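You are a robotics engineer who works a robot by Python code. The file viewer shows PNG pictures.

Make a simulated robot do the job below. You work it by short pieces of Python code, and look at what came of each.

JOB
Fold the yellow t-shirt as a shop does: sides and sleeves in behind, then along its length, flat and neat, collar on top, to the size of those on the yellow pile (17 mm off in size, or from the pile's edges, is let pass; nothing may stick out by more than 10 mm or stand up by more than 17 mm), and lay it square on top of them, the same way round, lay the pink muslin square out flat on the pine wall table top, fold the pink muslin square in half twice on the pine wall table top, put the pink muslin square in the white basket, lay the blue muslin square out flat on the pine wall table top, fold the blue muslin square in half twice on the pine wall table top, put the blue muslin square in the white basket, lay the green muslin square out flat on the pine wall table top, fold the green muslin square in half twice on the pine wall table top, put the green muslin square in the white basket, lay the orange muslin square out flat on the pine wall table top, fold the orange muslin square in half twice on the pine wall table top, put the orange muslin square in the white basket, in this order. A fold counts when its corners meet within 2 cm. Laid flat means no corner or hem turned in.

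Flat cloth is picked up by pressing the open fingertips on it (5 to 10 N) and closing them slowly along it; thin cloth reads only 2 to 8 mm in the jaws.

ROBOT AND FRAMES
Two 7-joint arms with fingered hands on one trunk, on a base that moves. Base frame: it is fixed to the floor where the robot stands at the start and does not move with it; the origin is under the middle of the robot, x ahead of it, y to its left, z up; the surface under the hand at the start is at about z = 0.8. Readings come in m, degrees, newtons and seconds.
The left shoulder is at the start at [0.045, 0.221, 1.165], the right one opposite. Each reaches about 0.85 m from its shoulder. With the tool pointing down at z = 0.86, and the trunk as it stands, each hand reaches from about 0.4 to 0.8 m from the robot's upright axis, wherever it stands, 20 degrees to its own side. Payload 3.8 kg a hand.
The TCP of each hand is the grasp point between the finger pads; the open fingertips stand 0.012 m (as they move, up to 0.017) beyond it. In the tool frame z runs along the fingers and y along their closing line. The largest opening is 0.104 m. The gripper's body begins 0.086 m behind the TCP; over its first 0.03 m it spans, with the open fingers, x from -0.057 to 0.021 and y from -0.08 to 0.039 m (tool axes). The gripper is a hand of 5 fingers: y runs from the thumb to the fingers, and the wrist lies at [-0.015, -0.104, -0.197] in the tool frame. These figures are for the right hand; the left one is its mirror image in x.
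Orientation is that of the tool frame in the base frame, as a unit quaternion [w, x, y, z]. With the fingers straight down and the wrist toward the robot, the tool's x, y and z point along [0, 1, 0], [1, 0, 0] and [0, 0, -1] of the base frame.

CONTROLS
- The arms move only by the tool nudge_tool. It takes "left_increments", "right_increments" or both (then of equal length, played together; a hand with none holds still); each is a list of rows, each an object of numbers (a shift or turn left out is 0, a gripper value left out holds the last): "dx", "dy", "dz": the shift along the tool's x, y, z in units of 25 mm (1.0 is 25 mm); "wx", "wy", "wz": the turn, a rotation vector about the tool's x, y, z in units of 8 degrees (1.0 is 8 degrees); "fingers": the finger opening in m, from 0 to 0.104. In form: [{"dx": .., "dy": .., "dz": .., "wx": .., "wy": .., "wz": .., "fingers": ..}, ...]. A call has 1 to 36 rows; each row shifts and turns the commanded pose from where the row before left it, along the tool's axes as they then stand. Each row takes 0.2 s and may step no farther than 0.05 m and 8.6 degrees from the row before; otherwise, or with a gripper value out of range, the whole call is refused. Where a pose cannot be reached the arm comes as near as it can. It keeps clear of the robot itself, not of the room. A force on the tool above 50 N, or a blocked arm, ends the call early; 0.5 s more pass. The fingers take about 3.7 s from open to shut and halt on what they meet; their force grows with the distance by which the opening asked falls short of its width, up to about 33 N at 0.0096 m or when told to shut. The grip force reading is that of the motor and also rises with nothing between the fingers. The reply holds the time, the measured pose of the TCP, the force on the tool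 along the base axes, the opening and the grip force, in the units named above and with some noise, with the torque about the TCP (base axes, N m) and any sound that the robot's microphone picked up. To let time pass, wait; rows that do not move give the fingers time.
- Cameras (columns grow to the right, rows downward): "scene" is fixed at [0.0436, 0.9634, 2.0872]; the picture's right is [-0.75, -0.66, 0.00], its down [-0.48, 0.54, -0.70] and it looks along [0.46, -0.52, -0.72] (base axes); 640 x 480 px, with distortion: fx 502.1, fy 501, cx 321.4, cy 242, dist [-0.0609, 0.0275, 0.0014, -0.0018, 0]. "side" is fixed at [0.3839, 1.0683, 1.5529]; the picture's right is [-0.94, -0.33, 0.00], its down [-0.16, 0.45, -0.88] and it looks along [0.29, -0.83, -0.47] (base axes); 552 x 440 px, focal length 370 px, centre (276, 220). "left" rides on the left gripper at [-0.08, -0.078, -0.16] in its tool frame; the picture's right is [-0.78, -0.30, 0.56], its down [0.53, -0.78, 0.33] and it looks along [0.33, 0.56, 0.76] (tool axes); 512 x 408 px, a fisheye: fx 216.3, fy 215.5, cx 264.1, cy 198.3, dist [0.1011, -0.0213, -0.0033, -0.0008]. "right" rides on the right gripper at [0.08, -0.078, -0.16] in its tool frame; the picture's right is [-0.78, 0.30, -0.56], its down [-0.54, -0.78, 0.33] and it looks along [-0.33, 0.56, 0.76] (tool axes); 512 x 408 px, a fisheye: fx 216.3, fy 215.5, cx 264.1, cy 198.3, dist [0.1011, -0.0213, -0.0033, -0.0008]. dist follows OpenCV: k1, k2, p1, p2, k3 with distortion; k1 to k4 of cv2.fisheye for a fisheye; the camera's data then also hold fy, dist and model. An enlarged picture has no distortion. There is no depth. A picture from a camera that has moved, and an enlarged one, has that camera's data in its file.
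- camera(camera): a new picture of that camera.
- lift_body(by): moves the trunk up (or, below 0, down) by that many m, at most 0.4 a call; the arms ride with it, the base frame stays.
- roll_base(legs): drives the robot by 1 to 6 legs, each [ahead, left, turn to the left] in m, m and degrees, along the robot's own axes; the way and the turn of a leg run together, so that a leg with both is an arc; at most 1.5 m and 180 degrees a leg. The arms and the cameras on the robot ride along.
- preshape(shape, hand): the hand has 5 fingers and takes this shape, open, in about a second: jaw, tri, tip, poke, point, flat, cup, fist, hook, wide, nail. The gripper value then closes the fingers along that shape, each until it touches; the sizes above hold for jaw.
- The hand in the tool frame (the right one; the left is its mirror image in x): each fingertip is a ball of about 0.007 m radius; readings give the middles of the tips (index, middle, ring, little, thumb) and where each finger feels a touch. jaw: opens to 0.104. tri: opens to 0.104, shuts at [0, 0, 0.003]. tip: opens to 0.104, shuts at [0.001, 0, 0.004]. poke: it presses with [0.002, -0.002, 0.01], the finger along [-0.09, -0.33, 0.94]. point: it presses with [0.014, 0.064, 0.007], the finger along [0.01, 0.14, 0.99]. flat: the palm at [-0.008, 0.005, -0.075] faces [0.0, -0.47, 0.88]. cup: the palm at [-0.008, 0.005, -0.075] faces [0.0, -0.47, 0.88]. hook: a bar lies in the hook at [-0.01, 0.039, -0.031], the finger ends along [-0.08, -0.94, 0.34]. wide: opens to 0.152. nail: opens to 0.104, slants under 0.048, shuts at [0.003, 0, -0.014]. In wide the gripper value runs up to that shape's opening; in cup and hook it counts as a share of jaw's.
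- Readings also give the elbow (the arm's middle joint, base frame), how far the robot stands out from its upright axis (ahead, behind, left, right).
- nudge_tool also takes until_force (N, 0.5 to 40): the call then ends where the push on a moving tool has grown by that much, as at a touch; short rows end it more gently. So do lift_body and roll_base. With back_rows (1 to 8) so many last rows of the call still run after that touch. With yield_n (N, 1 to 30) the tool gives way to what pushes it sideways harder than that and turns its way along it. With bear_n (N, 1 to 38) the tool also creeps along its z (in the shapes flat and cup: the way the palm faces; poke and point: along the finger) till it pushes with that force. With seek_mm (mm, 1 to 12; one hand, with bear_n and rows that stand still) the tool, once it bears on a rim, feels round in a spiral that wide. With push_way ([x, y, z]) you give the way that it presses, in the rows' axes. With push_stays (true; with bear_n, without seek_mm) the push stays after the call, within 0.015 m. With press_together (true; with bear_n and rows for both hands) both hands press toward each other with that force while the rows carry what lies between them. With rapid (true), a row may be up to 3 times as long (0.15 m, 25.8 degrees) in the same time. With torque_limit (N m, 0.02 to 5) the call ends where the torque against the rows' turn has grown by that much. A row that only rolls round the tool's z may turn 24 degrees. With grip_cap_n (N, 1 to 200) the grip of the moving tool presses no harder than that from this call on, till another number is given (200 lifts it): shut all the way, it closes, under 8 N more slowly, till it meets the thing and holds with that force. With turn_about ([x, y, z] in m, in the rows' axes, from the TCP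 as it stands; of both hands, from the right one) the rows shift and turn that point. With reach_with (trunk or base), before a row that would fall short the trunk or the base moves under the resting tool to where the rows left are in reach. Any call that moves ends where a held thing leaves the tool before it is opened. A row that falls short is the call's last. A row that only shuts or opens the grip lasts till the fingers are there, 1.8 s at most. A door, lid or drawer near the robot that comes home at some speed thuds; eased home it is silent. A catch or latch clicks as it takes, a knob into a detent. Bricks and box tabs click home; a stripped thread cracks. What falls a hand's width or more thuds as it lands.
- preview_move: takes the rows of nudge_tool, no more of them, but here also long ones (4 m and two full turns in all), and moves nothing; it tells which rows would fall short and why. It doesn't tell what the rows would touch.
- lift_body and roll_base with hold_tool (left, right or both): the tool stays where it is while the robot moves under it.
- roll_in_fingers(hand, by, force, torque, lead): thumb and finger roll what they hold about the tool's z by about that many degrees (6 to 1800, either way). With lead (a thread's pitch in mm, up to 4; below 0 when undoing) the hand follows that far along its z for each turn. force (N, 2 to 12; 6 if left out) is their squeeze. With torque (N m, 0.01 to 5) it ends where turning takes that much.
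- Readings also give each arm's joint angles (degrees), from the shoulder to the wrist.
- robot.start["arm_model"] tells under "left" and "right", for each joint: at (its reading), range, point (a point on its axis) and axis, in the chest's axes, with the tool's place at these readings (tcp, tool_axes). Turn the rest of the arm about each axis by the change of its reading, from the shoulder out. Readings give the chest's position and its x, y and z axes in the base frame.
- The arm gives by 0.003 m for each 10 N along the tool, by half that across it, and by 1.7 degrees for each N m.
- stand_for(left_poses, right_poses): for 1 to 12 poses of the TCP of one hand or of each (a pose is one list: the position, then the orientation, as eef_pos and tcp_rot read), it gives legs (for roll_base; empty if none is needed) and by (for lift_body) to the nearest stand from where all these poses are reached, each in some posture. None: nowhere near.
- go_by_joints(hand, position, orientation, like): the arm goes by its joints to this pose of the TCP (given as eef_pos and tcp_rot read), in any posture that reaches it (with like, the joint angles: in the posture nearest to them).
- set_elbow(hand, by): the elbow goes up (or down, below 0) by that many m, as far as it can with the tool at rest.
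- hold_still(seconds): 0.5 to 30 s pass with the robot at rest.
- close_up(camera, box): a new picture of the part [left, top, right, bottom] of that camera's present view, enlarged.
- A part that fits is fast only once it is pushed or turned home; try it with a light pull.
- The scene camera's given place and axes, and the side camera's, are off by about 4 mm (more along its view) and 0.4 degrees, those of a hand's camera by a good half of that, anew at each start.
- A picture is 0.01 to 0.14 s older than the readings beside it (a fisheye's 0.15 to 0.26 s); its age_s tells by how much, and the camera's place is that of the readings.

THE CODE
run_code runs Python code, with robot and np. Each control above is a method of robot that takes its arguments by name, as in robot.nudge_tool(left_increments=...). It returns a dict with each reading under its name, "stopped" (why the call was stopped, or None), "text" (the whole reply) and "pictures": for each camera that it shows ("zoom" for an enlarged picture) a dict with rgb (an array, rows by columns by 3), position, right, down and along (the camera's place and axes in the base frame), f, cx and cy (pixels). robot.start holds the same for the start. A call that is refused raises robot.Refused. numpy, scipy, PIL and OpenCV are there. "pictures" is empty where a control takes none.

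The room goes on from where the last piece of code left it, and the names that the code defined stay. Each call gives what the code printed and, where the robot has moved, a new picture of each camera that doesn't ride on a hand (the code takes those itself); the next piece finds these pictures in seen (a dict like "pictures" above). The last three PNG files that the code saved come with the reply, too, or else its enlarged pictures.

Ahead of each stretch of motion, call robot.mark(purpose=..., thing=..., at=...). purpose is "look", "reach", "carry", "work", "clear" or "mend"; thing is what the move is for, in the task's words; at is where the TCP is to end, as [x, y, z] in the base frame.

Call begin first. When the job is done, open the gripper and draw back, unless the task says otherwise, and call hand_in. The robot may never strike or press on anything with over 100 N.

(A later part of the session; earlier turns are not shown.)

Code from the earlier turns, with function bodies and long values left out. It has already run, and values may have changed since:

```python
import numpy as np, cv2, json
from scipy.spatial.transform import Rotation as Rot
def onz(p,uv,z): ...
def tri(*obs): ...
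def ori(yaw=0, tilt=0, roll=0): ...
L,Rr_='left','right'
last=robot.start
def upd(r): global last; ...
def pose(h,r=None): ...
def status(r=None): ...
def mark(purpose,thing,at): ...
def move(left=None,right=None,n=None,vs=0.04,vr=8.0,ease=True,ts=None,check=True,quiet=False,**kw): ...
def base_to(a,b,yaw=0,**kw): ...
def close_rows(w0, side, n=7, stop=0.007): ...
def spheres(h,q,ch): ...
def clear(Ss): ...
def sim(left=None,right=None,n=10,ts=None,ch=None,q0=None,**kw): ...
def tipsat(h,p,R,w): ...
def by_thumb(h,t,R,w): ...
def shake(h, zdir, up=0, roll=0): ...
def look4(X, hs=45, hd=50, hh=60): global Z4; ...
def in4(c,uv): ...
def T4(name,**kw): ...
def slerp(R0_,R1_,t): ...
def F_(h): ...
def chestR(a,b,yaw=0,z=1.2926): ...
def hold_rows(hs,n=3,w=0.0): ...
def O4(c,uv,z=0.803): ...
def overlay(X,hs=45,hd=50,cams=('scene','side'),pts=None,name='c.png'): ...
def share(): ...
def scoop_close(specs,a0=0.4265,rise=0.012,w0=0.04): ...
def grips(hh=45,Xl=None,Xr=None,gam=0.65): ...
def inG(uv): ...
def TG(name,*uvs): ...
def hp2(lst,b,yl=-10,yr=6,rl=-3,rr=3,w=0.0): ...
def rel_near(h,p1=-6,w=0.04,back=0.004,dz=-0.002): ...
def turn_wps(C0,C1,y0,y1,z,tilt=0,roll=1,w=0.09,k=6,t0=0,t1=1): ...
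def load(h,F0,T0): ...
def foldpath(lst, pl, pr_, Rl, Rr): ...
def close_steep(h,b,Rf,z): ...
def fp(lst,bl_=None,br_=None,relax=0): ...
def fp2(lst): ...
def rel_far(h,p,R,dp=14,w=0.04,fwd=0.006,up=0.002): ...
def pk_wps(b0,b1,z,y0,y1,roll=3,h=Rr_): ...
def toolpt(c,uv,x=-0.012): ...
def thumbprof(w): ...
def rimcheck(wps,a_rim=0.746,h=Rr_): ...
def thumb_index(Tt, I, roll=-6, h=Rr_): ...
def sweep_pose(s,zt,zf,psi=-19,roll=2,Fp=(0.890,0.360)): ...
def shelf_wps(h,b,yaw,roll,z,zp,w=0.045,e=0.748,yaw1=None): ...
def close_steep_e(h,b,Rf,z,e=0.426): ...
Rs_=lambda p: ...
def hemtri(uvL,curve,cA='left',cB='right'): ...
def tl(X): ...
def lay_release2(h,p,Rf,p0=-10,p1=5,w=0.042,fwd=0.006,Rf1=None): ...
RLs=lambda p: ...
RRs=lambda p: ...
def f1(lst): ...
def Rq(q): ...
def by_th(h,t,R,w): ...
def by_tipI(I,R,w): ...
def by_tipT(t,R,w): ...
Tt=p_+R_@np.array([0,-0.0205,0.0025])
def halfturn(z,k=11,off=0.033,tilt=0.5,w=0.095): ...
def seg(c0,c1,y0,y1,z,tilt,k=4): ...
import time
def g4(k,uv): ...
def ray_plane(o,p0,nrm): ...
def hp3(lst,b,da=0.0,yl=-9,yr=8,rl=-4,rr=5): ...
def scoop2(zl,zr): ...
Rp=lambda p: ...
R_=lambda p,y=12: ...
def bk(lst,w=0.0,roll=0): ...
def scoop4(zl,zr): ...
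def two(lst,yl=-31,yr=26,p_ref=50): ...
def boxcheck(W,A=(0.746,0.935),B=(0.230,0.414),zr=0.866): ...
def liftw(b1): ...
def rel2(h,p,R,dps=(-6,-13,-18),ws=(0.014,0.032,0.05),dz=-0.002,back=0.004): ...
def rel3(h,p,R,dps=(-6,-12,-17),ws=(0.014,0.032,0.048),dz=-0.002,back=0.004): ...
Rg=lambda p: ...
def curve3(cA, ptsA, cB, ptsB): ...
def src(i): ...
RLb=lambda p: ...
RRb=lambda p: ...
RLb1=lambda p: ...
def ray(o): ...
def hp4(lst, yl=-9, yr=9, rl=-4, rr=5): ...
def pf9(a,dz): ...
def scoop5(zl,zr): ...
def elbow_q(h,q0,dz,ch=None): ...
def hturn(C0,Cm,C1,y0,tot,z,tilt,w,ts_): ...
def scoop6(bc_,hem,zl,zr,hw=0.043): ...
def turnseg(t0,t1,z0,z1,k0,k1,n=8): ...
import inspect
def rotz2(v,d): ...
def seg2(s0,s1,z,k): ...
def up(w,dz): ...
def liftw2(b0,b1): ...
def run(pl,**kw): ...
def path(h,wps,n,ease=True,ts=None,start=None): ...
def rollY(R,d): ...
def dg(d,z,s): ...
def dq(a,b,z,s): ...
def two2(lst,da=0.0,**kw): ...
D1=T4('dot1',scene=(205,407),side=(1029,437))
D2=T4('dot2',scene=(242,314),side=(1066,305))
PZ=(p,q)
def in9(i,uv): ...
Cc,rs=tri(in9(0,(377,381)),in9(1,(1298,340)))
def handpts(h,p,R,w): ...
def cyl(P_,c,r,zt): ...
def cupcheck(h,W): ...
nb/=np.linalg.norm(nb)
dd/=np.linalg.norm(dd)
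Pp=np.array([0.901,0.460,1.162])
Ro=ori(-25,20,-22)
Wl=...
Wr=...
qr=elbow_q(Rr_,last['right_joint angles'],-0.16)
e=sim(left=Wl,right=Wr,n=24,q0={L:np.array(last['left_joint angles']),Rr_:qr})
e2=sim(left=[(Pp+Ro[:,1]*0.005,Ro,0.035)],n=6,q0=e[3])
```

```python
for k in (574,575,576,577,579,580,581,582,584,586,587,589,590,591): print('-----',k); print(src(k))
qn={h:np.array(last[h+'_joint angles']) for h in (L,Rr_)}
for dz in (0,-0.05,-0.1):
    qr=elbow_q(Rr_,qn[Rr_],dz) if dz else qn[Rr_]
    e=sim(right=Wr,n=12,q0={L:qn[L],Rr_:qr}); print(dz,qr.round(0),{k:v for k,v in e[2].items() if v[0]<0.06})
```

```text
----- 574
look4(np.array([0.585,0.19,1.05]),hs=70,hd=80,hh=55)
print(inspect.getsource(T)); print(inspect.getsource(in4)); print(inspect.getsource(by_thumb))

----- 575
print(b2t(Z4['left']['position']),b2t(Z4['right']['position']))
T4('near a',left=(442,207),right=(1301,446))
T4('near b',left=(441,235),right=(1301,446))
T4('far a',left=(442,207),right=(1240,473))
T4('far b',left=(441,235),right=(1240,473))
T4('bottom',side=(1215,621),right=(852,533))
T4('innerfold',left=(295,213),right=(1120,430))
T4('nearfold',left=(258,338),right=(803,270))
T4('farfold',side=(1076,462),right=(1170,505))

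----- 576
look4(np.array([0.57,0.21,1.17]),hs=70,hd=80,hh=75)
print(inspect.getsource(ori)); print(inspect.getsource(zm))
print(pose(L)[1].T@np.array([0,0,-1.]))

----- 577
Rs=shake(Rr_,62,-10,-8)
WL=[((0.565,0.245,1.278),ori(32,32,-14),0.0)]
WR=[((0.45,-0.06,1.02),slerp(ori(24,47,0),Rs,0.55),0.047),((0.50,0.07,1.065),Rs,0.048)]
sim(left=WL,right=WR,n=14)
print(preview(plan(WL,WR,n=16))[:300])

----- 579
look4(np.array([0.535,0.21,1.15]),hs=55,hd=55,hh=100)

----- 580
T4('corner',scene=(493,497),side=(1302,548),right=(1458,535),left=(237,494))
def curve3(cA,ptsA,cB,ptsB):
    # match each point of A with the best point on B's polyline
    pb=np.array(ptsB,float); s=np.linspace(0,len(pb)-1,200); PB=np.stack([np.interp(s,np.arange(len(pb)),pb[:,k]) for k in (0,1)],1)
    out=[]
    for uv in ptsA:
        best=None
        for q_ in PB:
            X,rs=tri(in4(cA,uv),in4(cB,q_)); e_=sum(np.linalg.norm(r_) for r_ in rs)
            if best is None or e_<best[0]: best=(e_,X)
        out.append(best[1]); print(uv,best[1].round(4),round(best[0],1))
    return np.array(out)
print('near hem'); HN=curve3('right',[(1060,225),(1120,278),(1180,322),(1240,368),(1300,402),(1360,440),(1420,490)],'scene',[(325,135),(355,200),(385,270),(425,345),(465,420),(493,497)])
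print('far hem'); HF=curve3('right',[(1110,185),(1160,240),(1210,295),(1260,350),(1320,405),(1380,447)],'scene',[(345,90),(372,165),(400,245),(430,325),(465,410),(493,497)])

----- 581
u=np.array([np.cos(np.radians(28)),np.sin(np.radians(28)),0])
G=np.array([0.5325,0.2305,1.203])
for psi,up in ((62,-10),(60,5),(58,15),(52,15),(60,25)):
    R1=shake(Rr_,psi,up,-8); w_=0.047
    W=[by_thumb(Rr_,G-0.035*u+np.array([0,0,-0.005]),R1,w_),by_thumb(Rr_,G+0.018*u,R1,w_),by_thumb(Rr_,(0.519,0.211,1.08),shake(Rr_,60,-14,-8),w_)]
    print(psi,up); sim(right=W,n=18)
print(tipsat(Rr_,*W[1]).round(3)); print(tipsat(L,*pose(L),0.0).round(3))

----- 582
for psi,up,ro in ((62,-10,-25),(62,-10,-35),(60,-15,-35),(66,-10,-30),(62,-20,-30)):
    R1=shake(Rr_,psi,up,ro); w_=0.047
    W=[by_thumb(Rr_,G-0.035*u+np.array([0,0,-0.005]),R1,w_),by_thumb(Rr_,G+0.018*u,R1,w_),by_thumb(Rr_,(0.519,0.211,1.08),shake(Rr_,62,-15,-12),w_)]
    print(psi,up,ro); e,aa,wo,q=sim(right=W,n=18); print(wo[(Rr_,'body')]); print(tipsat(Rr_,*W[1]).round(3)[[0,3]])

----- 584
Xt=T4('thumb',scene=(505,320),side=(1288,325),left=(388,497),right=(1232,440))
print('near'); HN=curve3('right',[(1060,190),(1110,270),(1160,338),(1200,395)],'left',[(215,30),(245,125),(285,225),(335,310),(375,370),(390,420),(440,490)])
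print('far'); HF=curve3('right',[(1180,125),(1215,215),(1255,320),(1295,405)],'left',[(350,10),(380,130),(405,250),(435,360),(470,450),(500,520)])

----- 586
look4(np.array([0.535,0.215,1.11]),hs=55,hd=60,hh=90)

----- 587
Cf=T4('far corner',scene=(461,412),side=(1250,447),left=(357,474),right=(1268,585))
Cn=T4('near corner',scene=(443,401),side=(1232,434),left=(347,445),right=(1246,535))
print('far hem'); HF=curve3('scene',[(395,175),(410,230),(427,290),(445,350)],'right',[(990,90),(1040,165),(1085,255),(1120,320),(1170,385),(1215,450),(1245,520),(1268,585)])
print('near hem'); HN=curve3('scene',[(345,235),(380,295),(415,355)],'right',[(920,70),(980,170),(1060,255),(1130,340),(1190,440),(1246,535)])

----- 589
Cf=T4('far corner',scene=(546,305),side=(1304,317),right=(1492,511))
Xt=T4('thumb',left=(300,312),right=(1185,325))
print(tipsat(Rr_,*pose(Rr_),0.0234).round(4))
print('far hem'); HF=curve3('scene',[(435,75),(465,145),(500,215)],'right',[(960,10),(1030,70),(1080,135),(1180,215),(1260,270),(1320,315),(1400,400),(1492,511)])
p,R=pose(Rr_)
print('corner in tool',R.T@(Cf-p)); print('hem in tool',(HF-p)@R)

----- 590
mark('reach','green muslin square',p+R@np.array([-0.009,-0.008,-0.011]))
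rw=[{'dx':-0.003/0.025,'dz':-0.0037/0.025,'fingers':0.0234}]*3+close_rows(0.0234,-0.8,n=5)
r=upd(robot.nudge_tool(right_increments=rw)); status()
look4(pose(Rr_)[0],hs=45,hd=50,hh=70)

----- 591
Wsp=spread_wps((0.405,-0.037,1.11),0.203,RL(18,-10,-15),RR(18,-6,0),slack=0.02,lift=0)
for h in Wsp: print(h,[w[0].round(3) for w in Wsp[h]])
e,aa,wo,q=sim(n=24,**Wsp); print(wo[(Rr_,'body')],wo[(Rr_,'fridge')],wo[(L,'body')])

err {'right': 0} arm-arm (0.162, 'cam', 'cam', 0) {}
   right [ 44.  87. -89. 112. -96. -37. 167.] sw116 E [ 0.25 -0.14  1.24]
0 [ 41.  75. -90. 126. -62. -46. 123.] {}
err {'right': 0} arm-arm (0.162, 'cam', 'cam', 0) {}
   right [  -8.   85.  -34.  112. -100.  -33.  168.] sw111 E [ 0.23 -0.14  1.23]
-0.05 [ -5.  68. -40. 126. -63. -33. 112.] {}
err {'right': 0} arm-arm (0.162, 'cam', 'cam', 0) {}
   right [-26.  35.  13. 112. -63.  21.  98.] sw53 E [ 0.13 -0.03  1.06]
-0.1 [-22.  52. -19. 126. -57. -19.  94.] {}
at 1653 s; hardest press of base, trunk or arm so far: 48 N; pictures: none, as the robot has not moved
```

```python
chP=chestR(-0.067,0.118,0,1.278)
Rs=shake(Rr_,62,-10,-8)
WLp=[((0.51,0.11,1.28),ori(15,40,10),0.0),((0.565,0.245,1.278),ori(52,35,20),0.0)]
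WRp=[((0.45,-0.06,1.02),slerp(ori(24,47,0),Rs,0.55),0.047),((0.50,0.07,1.065),Rs,0.048),by_thumb(Rr_,(0.533,0.2005,1.082),shake(Rr_,61,-15,-12),0.024)]
for dz in (0,-0.12):
    qr=elbow_q(Rr_,qn[Rr_],dz) if dz else qn[Rr_]
    e=sim(right=Wr,n=12,q0={L:qn[L],Rr_:qr})
    for t in (0.25,0.5,0.75,1.0):
        ch=chestR(0.191+(-0.067-0.191)*t,0.367+(0.118-0.367)*t,0,1.278)
        print(t,{k:v for k,v in clear(spheres(Rr_,e[3][Rr_],ch)).items() if v[0]<0.06})
    e2=sim(right=WRp,n=18,ch=chP,q0={L:np.array([60,30,-70,90,40,-40,30.]),Rr_:e[3][Rr_]}); print({k:v for k,v in e2[2].items() if v[0]<0.08 and k[0]==Rr_}); print()
```

```text
err {'right': 0} arm-arm (0.162, 'cam', 'cam', 0) {}
   right [ 44.  87. -89. 112. -96. -37. 167.] sw116 E [ 0.25 -0.14  1.24]
0.25 {}
0.5 {}
0.75 {'fridge': (0.059, 'wrist')}
1.0 {'fridge': (0.029, 'palm')}
err {'right': 0.0064} arm-arm (-0.046, 'palm', 'palm', 17) {}
   right [ 47.  23. -63.  91. -22. -33. 144.] sw55 E [ 0.16 -0.2   1.09]
{('right', 'fridge'): (0.036, 'flange', 0)}

err {'right': 0} arm-arm (0.162, 'cam', 'cam', 0) {}
   right [-28.  43.  10. 112. -45.  16.  85.] sw62 E [ 0.14 -0.06  1.08]
0.25 {}
0.5 {}
0.75 {'fridge': (0.058, 'wrist')}
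1.0 {'fridge': (0.029, 'palm')}
err {'right': 0} arm-arm (-0.046, 'palm', 'palm', 17) {}
   right [ 34.  14. -45.  91. -15. -28. 118.] sw34 E [ 0.13 -0.16  1.04]
{('right', 'fridge'): (0.036, 'flange', 0)}
at 1653 s; hardest press of base, trunk or arm so far: 48 N; pictures: none, as the robot has not moved
```

```python
mark('reach','orange muslin square',Pp)
r=upd(robot.set_elbow(hand='right',by=-0.14)); status()
Wr=[((0.627,0.17,0.953),ori(21,45,0),0.048),((0.635,0.14,0.955),ori(22,46,0),0.048),((0.643,0.11,0.958),ori(23,47,0),0.048),((0.65,0.085,0.96),ori(24,47,0),0.048)]
e=sim(left=Wl,right=Wr,n=22); print({k:v for k,v in e[2].items() if v[0]<0.06})
if min(list(v[0] for v in e[2].values()))>0.02 and e[1][0]>0.02:
    r=move(left=Wl,right=Wr,n=22)
    time.sleep(0.3)
    look4(np.array([0.90,0.46,1.175]),hs=30,hd=34,hh=55)
```

```text
t 1655.3 base [0.191 0.367] 0.35 chest z 1.278
  left [0.6195 0.4101 1.0206] ytr [-16.1  21.9   0.3] w 0.0416 g 0.1 F [-0.4  0.3  1.2] E [0.4  0.79 1.19] sw80 [ 68  50 -91 135   8 -71  81]
  right [0.6203 0.199  0.9506] ytr [20.  44.7  0.2] w 0.0465 g 0.0 F [ 0.5 -0.4  0. ] E [ 0.14 -0.04  1.06] sw48 [-26  40 -10 126 -34 -11  63]
err {'left': 0, 'right': 0.0001} arm-arm (0.172, 'cam', 'cam', 0) {}
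   left [ 89.  34. -77.  66.  91. -33.  16.] sw80 E [0.47 0.73 1.27]
   right [-29.  47.   6. 113. -27.  11.  70.] sw66 E [ 0.14 -0.07  1.09]
{('left', 'wall'): (0.054, 'knuck', 21)}
t 1660.1 base [0.191 0.367] 0.35 chest z 1.279
  left [0.9041 0.4565 1.2111] ytr [-25.   27.9 -22.2] w 0.0339 g 0.1 F [-0.7 -0.3  1.1] E [0.47 0.73 1.27] sw79 [ 88  34 -76  66  90 -33  17]
  right [0.65   0.0852 0.9611] ytr [23.8 47.3 -0.2] w 0.0479 g 0.0 F [ 0.5 -0.4  0.1] E [ 0.14 -0.07  1.09] sw66 [-29  47   6 114 -26  11  68]
at 1660 s; hardest press of base, trunk or arm so far: 48 N; pictures: scene, side, a.png, b.png
```

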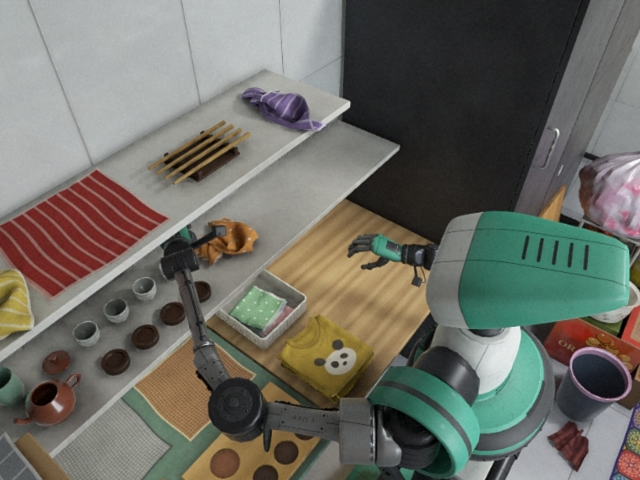

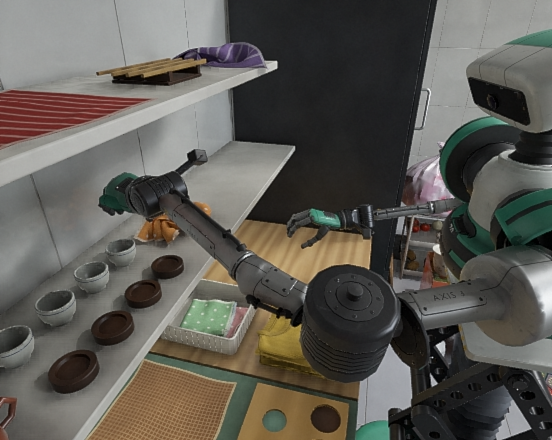

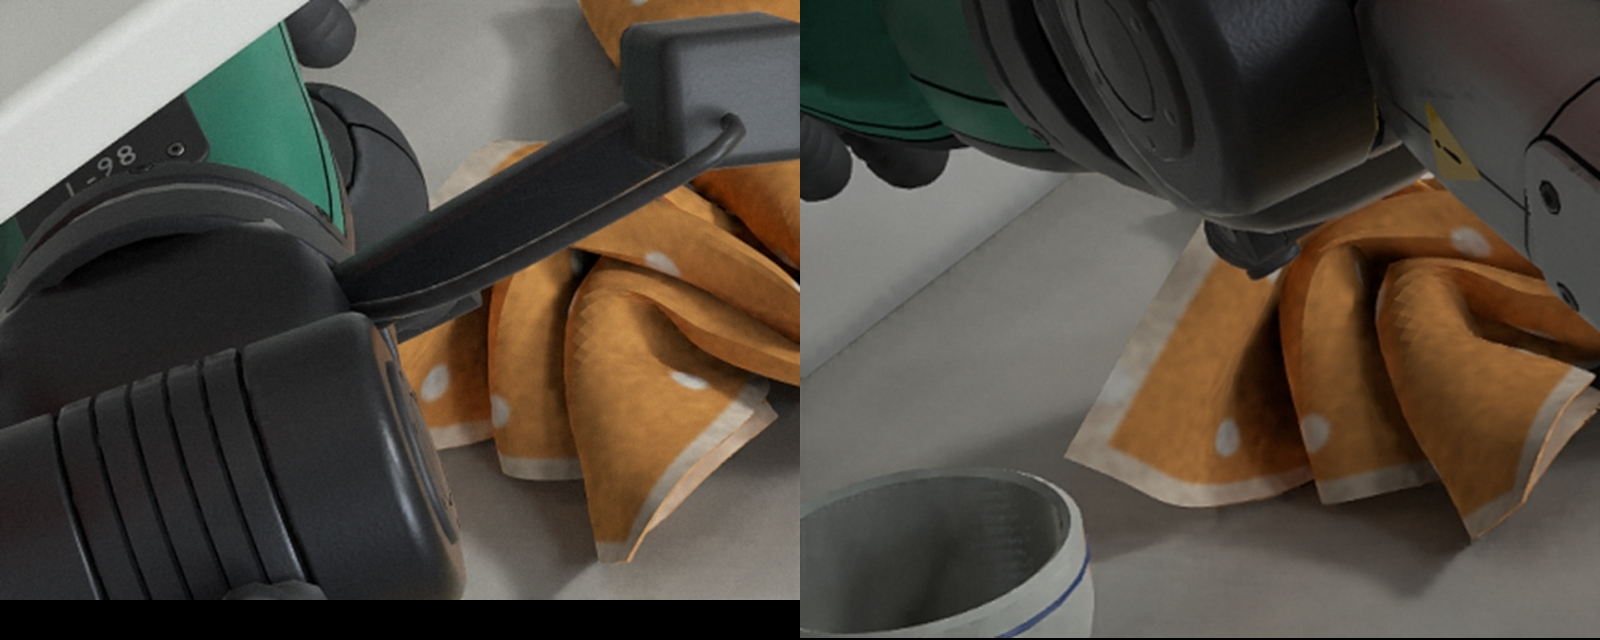

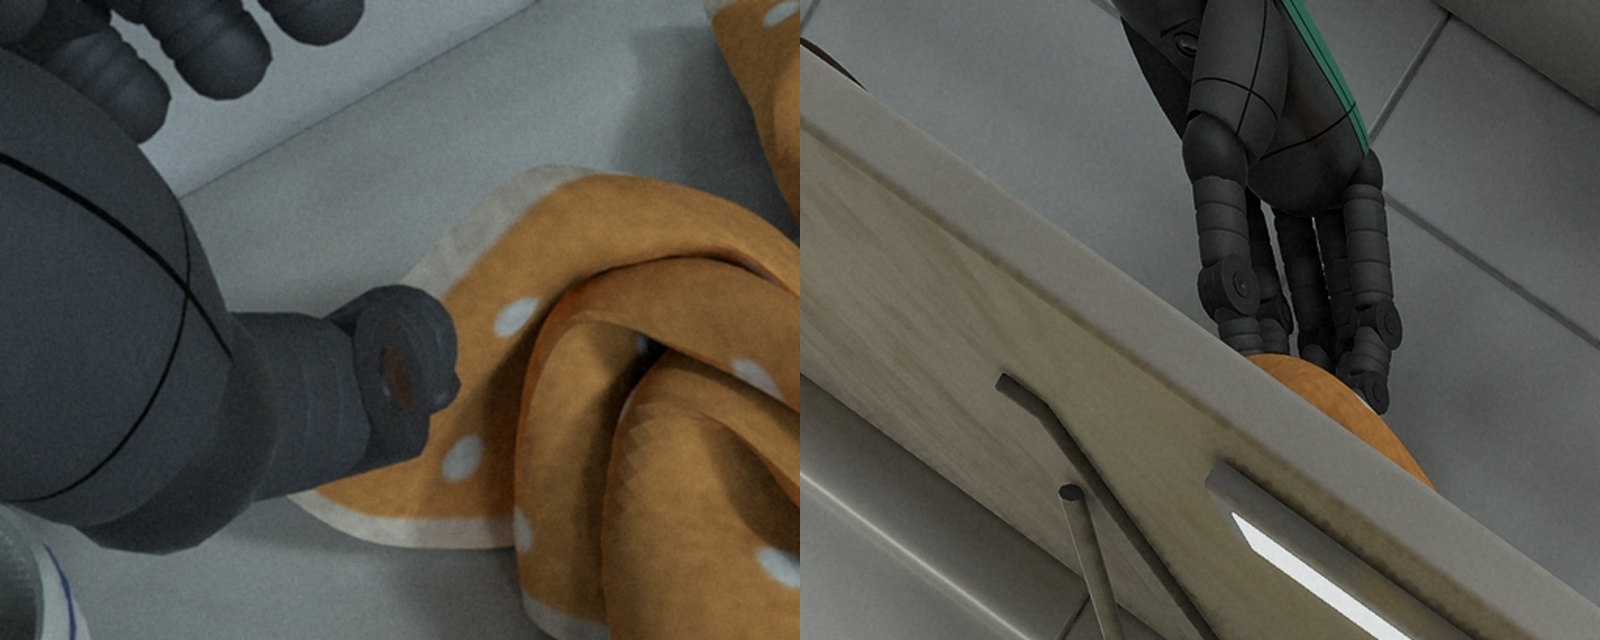

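```python
def miss(c,uv,X):
    p,px=in4(c,uv); o,d=ray(p,px)
    return o,d
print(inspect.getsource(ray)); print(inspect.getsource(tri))
for nm,X,uv in (('dot1',D1,(461,457)),('dot2',D2,(515,317)),('dotp',np.array([0.8823,0.4578,1.1553]),(521,535)),('dotr',np.array([0.8678,0.4243,1.1787]),(753,376))):
    Y=onz(*in4('left',uv),X[2]); print(nm,'left-cam minus fixed',(Y-X).round(4))
T4('dot1',scene=(434,382),side=(1227,438)); T4('dot1',scene=(434,382),side=(1227,438),left=(461,457))
print(tipsat(L,*pose(L),0.034))
Tt=tipsat(L,*pose(L),0.034)[4]
for uv in ((1250,245),(1255,278),(1208,235)): p,px=in4('side',uv); print(onz(p,px,Tt[2]+0.003))
```

```text
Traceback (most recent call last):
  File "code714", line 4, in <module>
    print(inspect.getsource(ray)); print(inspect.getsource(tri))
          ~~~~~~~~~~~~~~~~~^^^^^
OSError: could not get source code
at 1660 s; hardest press of base, trunk or arm so far: 48 N; pictures: none, as the robot has not moved
```

```python
for nm,X,uv in (('dot1',D1,(461,457)),('dot2',D2,(515,317)),('dotp',np.array([0.8823,0.4578,1.1553]),(521,535)),('dotr',np.array([0.8678,0.4243,1.1787]),(753,376))):
    Y=onz(*in4('left',uv),X[2]); print(nm,'left-cam minus fixed',(Y-X).round(4))
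T4('dot1',scene=(434,382),side=(1227,438)); T4('dot1',scene=(434,382),side=(1227,438),left=(461,457))
print(tipsat(L,*pose(L),0.034))
Tt=tipsat(L,*pose(L),0.034)[4]
for uv in ((1250,245),(1255,278),(1208,235)): p,px=in4('side',uv); print(onz(p,px,Tt[2]+0.003))
```

```text
dot1 left-cam minus fixed [-0.0008 -0.0032  0.    ]
dot2 left-cam minus fixed [-0.0016 -0.0029  0.    ]
dotp left-cam minus fixed [-0.0011 -0.003   0.    ]
dotr left-cam minus fixed [-0.0013 -0.002   0.    ]
dot1 [0.9015 0.4574 1.1511] [array([1.6, 1.3]), array([-0.9, -0.6])]
dot1 [0.9032 0.455  1.1487] [array([ 5.7, -1. ]), array([-0.2,  1.7]), array([-4.5, -1.1])]
[[0.924 0.444 1.22 ]
 [0.931 0.459 1.214]
 [0.937 0.475 1.211]
 [0.938 0.495 1.218]
 [0.883 0.461 1.199]]
[0.877  0.4737 1.202 ]
[0.8698 0.4838 1.202 ]
[0.8859 0.4723 1.202 ]
at 1660 s; hardest press of base, trunk or arm so far: 48 N; pictures: none, as the robot has not moved
```

```python
wq=0.033
Wd=[by_thumb(L,(0.887,0.466,1.18),ori(-25,24,-22),wq),by_thumb(L,(0.892,0.462,1.160),Ro,wq)]
cupcheck(L,Wd+[(Wd[-1][0]-Ro[:,1]*0.012,Ro,0.0)]); print(tipsat(L,*Wd[-1]))
e=sim(left=Wd,n=8); print({k:v for k,v in e[2].items() if v[0]<0.06})
r=move(left=Wd,n=8)
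time.sleep(0.3)
look4(np.array([0.90,0.465,1.165]),hs=30,hd=34,hh=55)
```

```text
[0.908 0.461 1.191] cup 0.031 saucer 0.058 shelf 0.033
[0.914 0.456 1.17 ] cup 0.023 saucer 0.050 shelf 0.013
[0.903 0.459 1.166] cup 0.010 saucer 0.043 shelf 0.011
[[0.933 0.443 1.176]
 [0.94  0.457 1.169]
 [0.947 0.473 1.167]
 [0.95  0.493 1.174]
 [0.892 0.462 1.16 ]]
err {'left': 0} arm-arm (0.498, 'cam', 'palm', 7) {}
   left [ 87.  27. -74.  53.  98. -41.   3.] sw76 E [0.48 0.7  1.26]
{('left', 'shelf'): (0.042, 'knuck', 7), ('left', 'wall'): (0.036, 'knuck', 7)}
t 1662.3 base [0.191 0.367] 0.35 chest z 1.279
  left [0.9136 0.4571 1.1701] ytr [-24.9  20.1 -21.9] w 0.0322 g 0.0 F [-0.1 -0.3  0.9] E [0.48 0.7  1.26] sw76 [ 87  27 -74  53  97 -41   4]
  right [0.6502 0.0849 0.9613] ytr [23.8 47.3 -0.2] w 0.0479 g 0.2 F [ 0.5 -0.5  0.2] E [ 0.14 -0.07  1.09] sw66 [-29  47   6 114 -26  11  68]
at 1662 s; hardest press of base, trunk or arm so far: 48 N; pictures: scene, side, a.png, b.png
```

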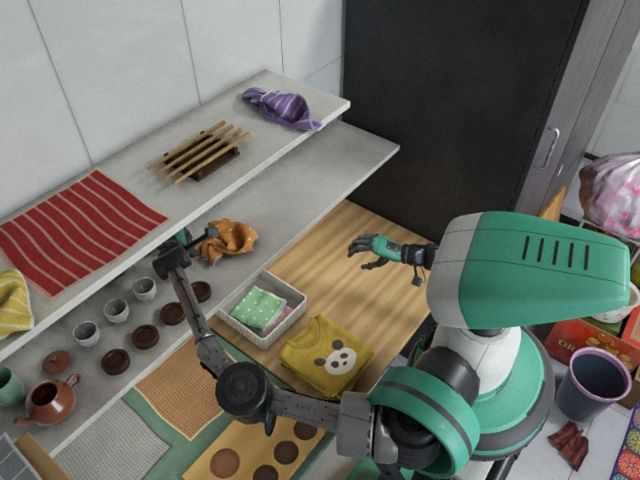

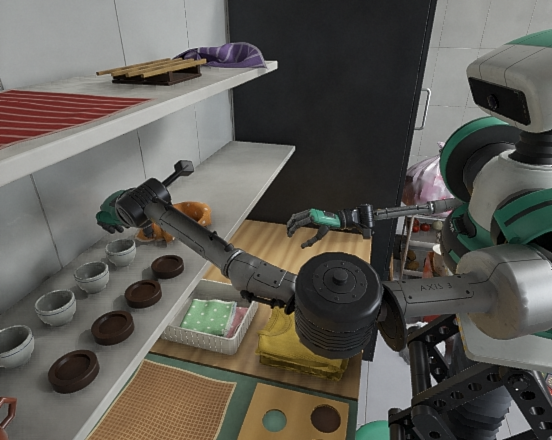

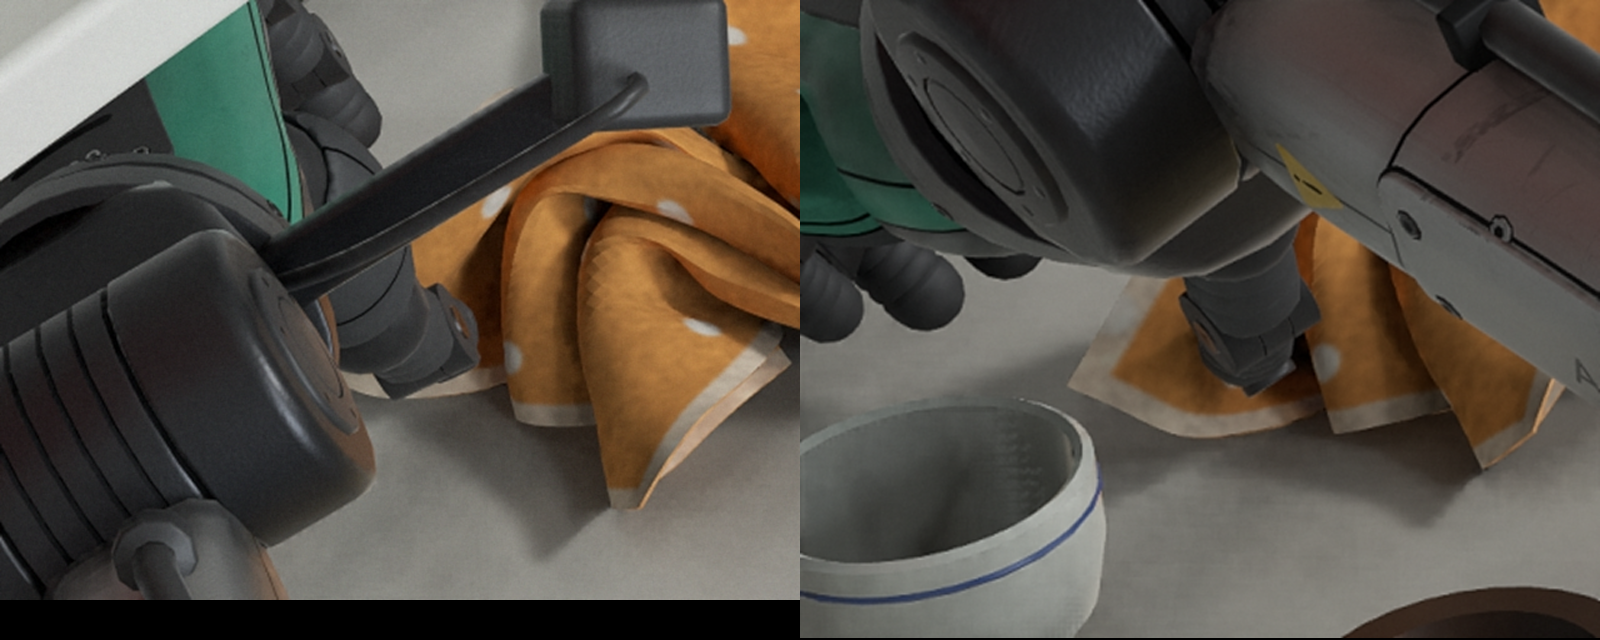

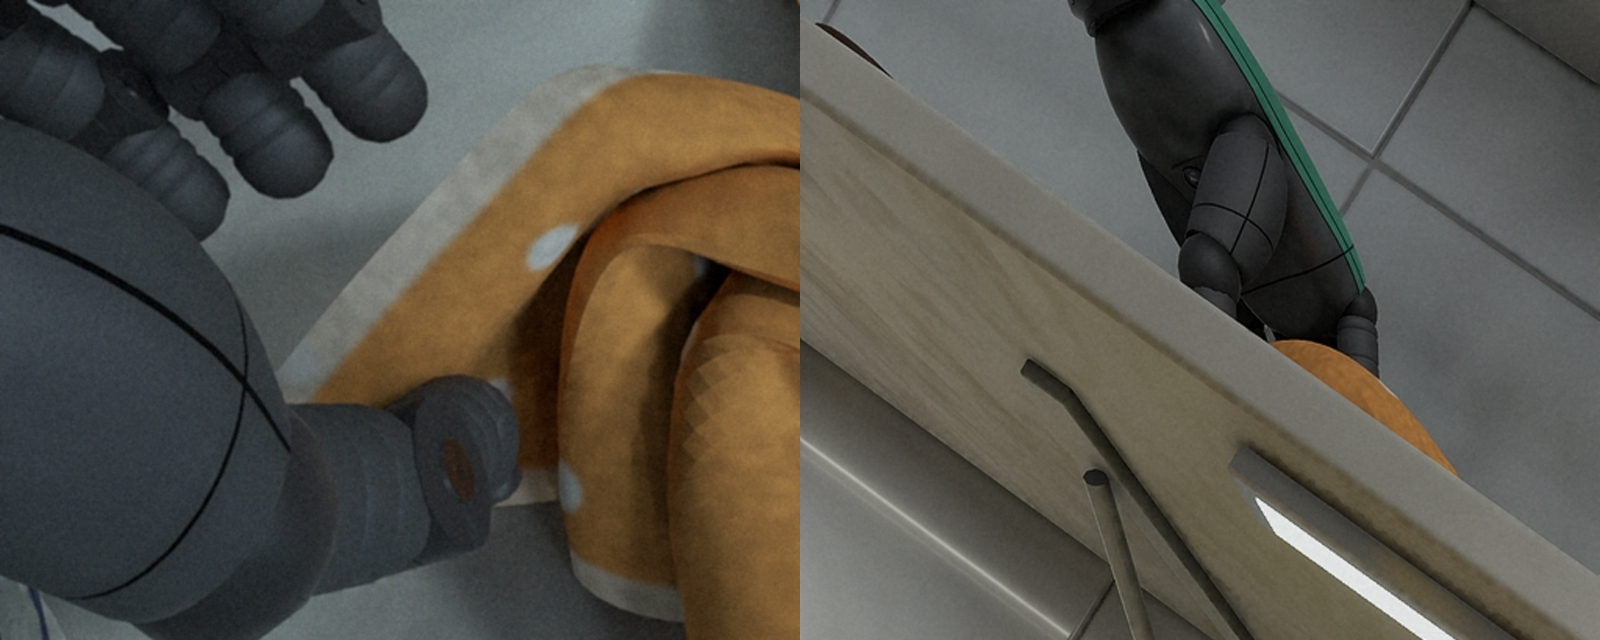

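```python
rw=close_rows(0.0322,-0.65,n=7)
for x in rw[:5]: x['dx']=-0.0005/0.025
rw+= [{'fingers':0.0}]*2
r=run({'left_increments':rw}); status()
look4(np.array([0.90,0.465,1.165]),hs=30,hd=34,hh=55)
```

```text
t 1665.3 base [0.191 0.367] 0.35 chest z 1.279
  left [0.9054 0.457  1.1687] ytr [-24.9  20.1 -21.9] w 0.0035 g 13.9 F [-0.1 -0.1  0.8] E [0.48 0.71 1.26] sw76 [ 86  29 -74  57  95 -40   7]
  right [0.6502 0.0849 0.9612] ytr [23.8 47.3 -0.2] w 0.0479 g 0.2 F [ 0.5 -0.5  0.2] E [ 0.14 -0.07  1.09] sw66 [-29  47   6 114 -26  11  68]
at 1671 s; hardest press of base, trunk or arm so far: 48 N; pictures: scene, side, a.png, b.png
```

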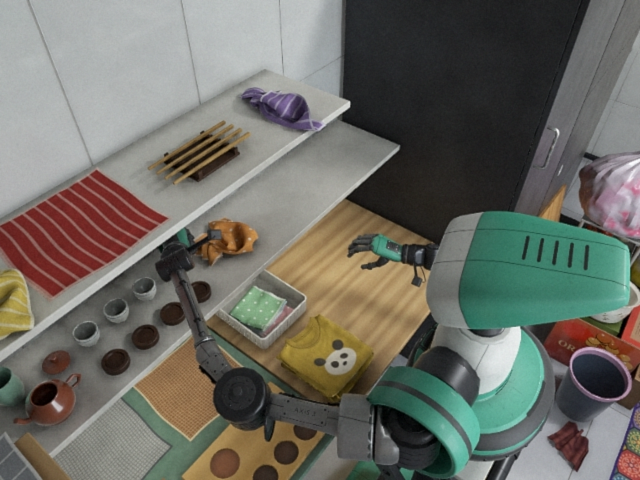

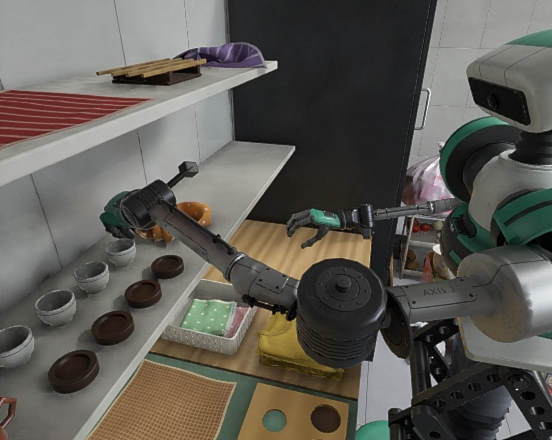

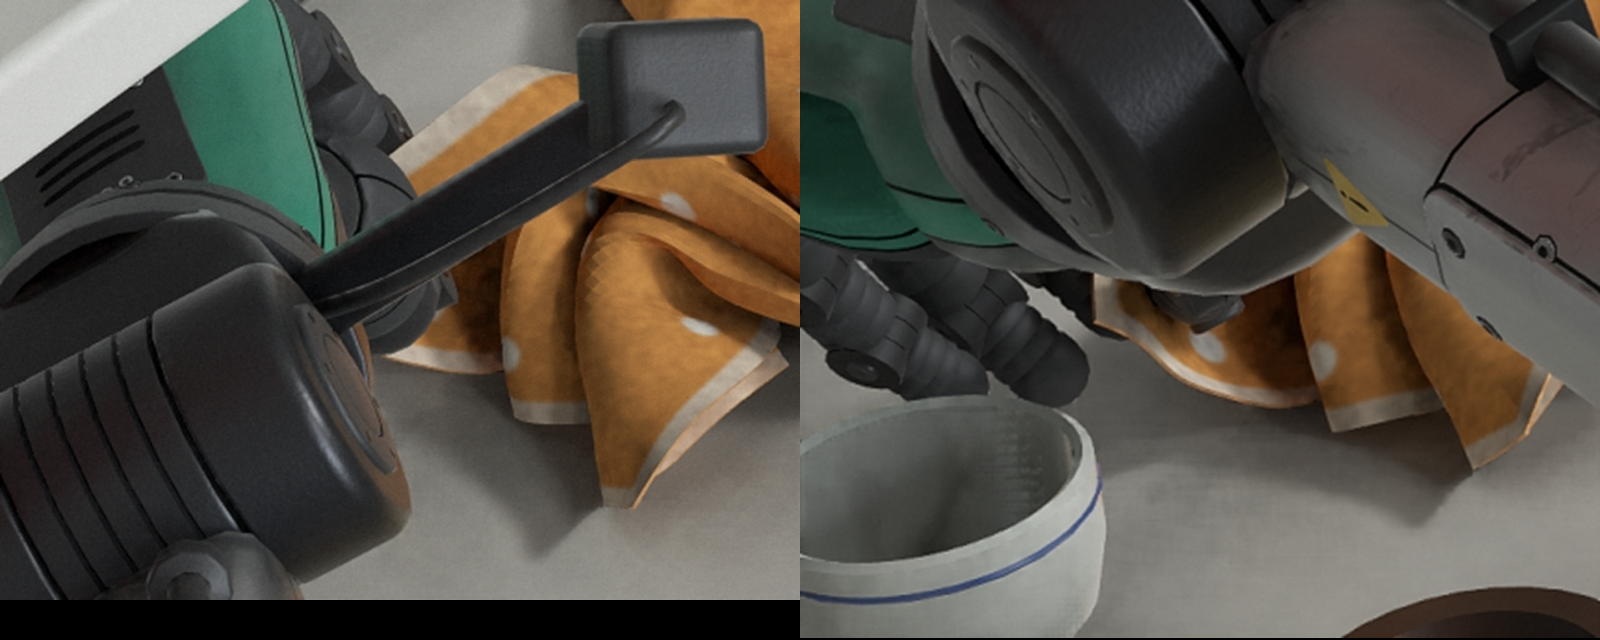

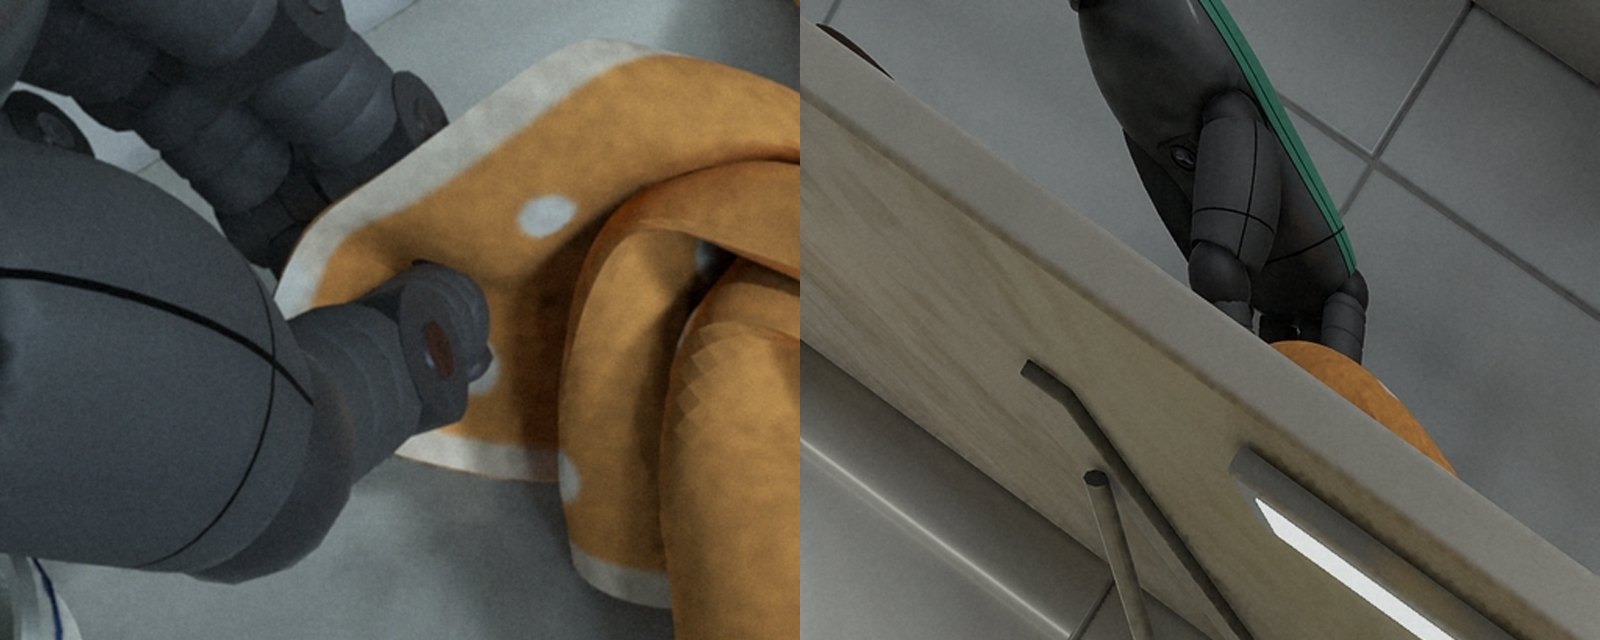

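```python
Wl=[((0.899,0.449,1.205),ori(-24,28,-19),0.0),((0.835,0.425,1.25),ori(-21,40,-8),0.0),((0.725,0.385,1.28),ori(-16,45,2),0.0)]
cupcheck(L,Wl[:2])
e=sim(left=Wl,n=14); print({k:v for k,v in e[2].items() if v[0]<0.06})
for t in (0.25,0.5,0.75,1.0):
    ch=chestR(0.191+(-0.067-0.191)*t,0.367+(0.118-0.367)*t,0,1.278)
    print(t,{h:{k:v for k,v in clear(spheres(h,e[3][h],ch)).items() if v[0]<0.06} for h in (L,Rr_)})
if min(list(v[0] for v in e[2].values()))>0.012:
    mark('carry','orange muslin square',(0.565,0.245,1.278))
    r=move(left=Wl,n=15)
    look4(np.array([0.80,0.39,1.19]),hs=65,hd=75,hh=90)
```

```text
[0.899 0.449 1.205] cup 0.030 saucer 0.070 shelf 0.053
[0.835 0.425 1.25 ] cup 0.092 saucer 0.107 shelf 0.097
err {'left': 0} arm-arm (0.373, 'cam', 'cam', 13) {}
   left [ 93.  43. -79. 124.  20. -67.  74.] sw86 E [0.44 0.77 1.29]
{('left', 'shelf2'): (0.049, 'palm', 11), ('left', 'wall'): (0.05, 'knuck', 0)}
0.25 {'left': {}, 'right': {}}
0.5 {'left': {}, 'right': {}}
0.75 {'left': {}, 'right': {}}
1.0 {'left': {}, 'right': {'fridge': (0.044, 'palm')}}
t 1676.1 base [0.191 0.367] 0.35 chest z 1.278
  left [0.7238 0.3853 1.2791] ytr [-16.1  44.8   2.1] w 0.0035 g 13.9 F [-0.6  0.1  0.9] E [0.44 0.77 1.29] sw86 [ 93  44 -78 124  21 -67  74]
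  right [0.6503 0.0848 0.9612] ytr [23.8 47.4 -0.2] w 0.0479 g 0.1 F [ 0.3 -0.6  0. ] E [ 0.14 -0.07  1.09] sw66 [-29  47   6 114 -26  11  69]
at 1682 s; hardest press of base, trunk or arm so far: 48 N; pictures: scene, side, a.png, b.png
```

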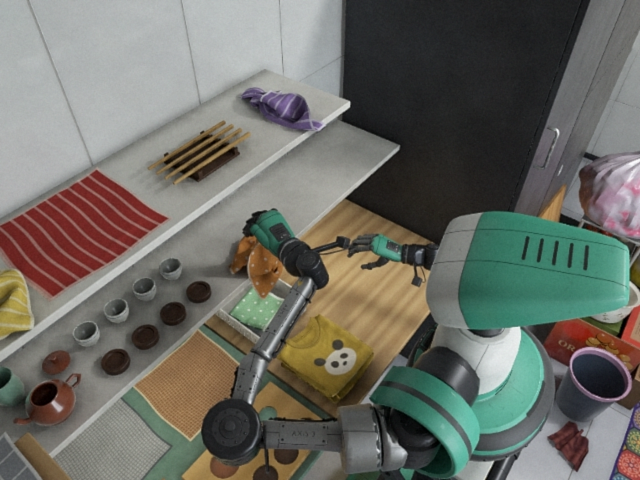

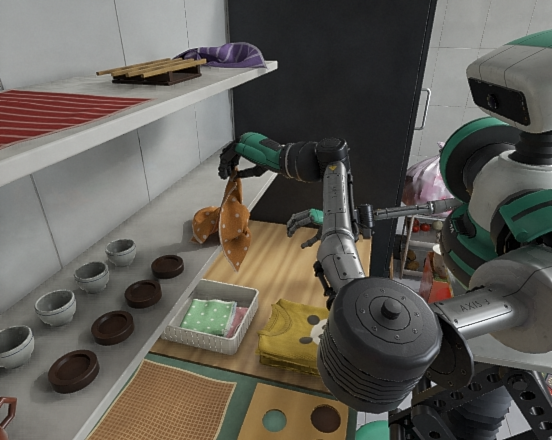

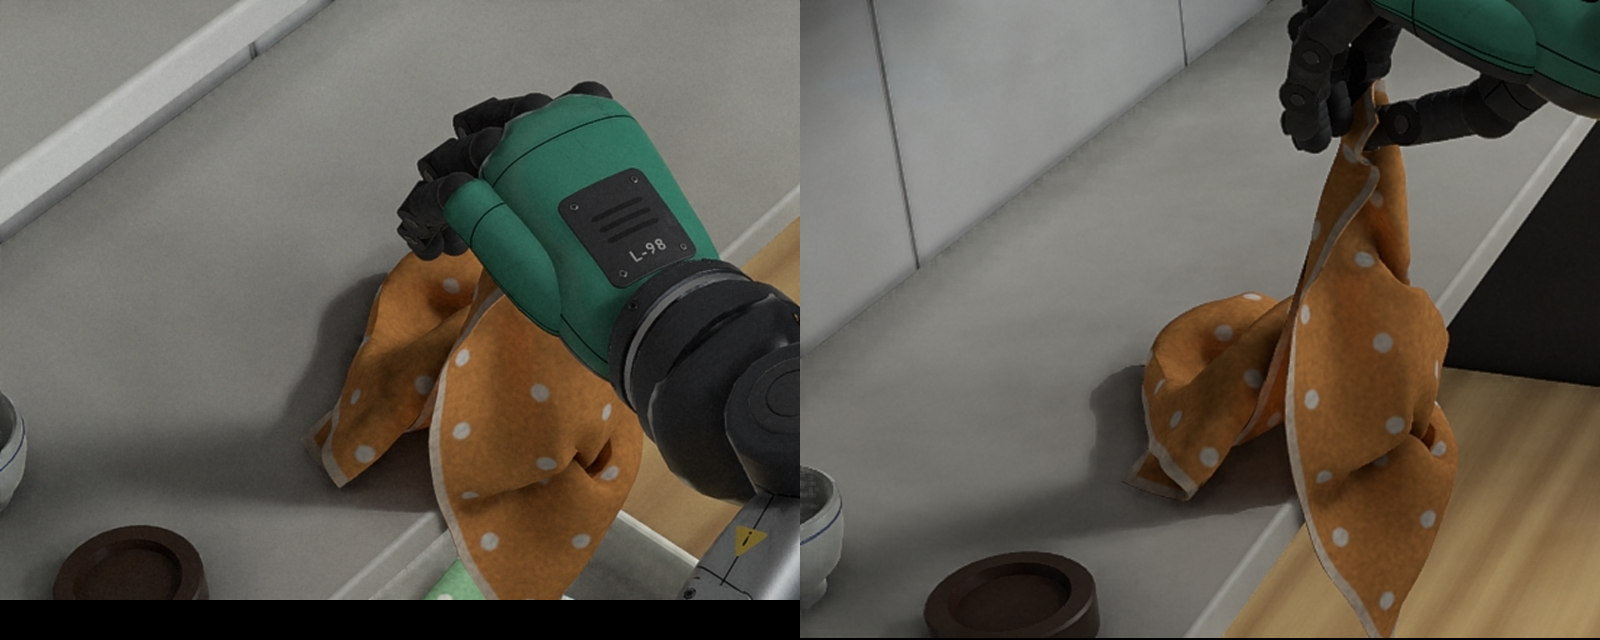

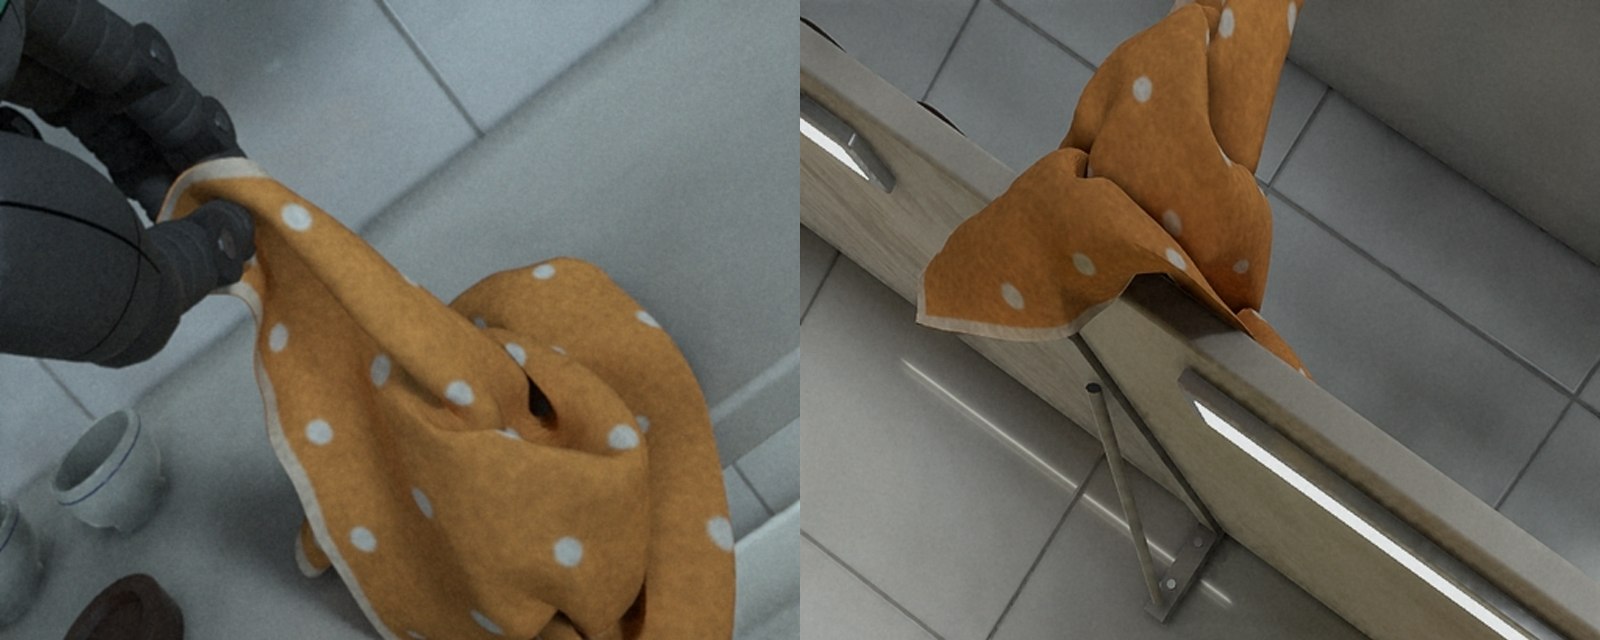

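```python
base_to(-0.067,0.118,0)
Wp=[((0.51,0.18,1.28),ori(15,40,11),0.0),((0.565,0.245,1.278),ori(45,30,20),0.0)]
e=sim(left=Wp,n=12); print({k:v for k,v in e[2].items() if v[0]<0.06})
if last['left_gripper_force']>4 and e[0][L]<0.001:
    move(left=Wp,n=12)
    upd(robot.hold_still(seconds=2.0))
look4(np.array([0.565,0.245,1.10]),hs=110,hd=130,hh=130)
```

```text
t 1690.1 base [-0.06   0.127] 0.35 chest z 1.278
  left [0.4693 0.1401 1.2801] ytr [-16.3  44.7   2.1] w 0.0032 g 14.3 F [-1.1 -0.   0.8] E [0.19 0.53 1.29] sw86 [ 93  44 -78 124  21 -67  74]
  right [ 0.3942 -0.16    0.9615] ytr [24.1 47.2 -0.2] w 0.0479 g 0.2 F [ 0.4 -0.6  0.3] E [-0.11 -0.32  1.09] sw67 [-29  48   6 113 -26  11  69]
err {'left': 0} arm-arm (0.335, 'cam', 'palm', 5) {}
   left [ 103.    5.  -86.   61.   26. -111.   66.] sw91 E [0.25 0.34 1.33]
{('right', 'fridge'): (0.047, 'flange', 0)}
t 1694.3 base [-0.06   0.127] 0.35 chest z 1.278
  left [0.5653 0.2453 1.2774] ytr [45.  29.9 20.2] w 0.0038 g 13.8 F [0.2 0.8 0.5] E [0.25 0.34 1.33] sw91 [ 103    5  -86   60   26 -112   66]
  right [ 0.3949 -0.1594  0.9612] ytr [24.1 47.2 -0.2] w 0.0479 g 0.1 F [ 0.4 -0.7  0.1] E [-0.11 -0.32  1.09] sw67 [-29  48   6 114 -26  11  69]
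at 1699 s; hardest press of base, trunk or arm so far: 48 N; pictures: scene, side, a.png, b.png
```

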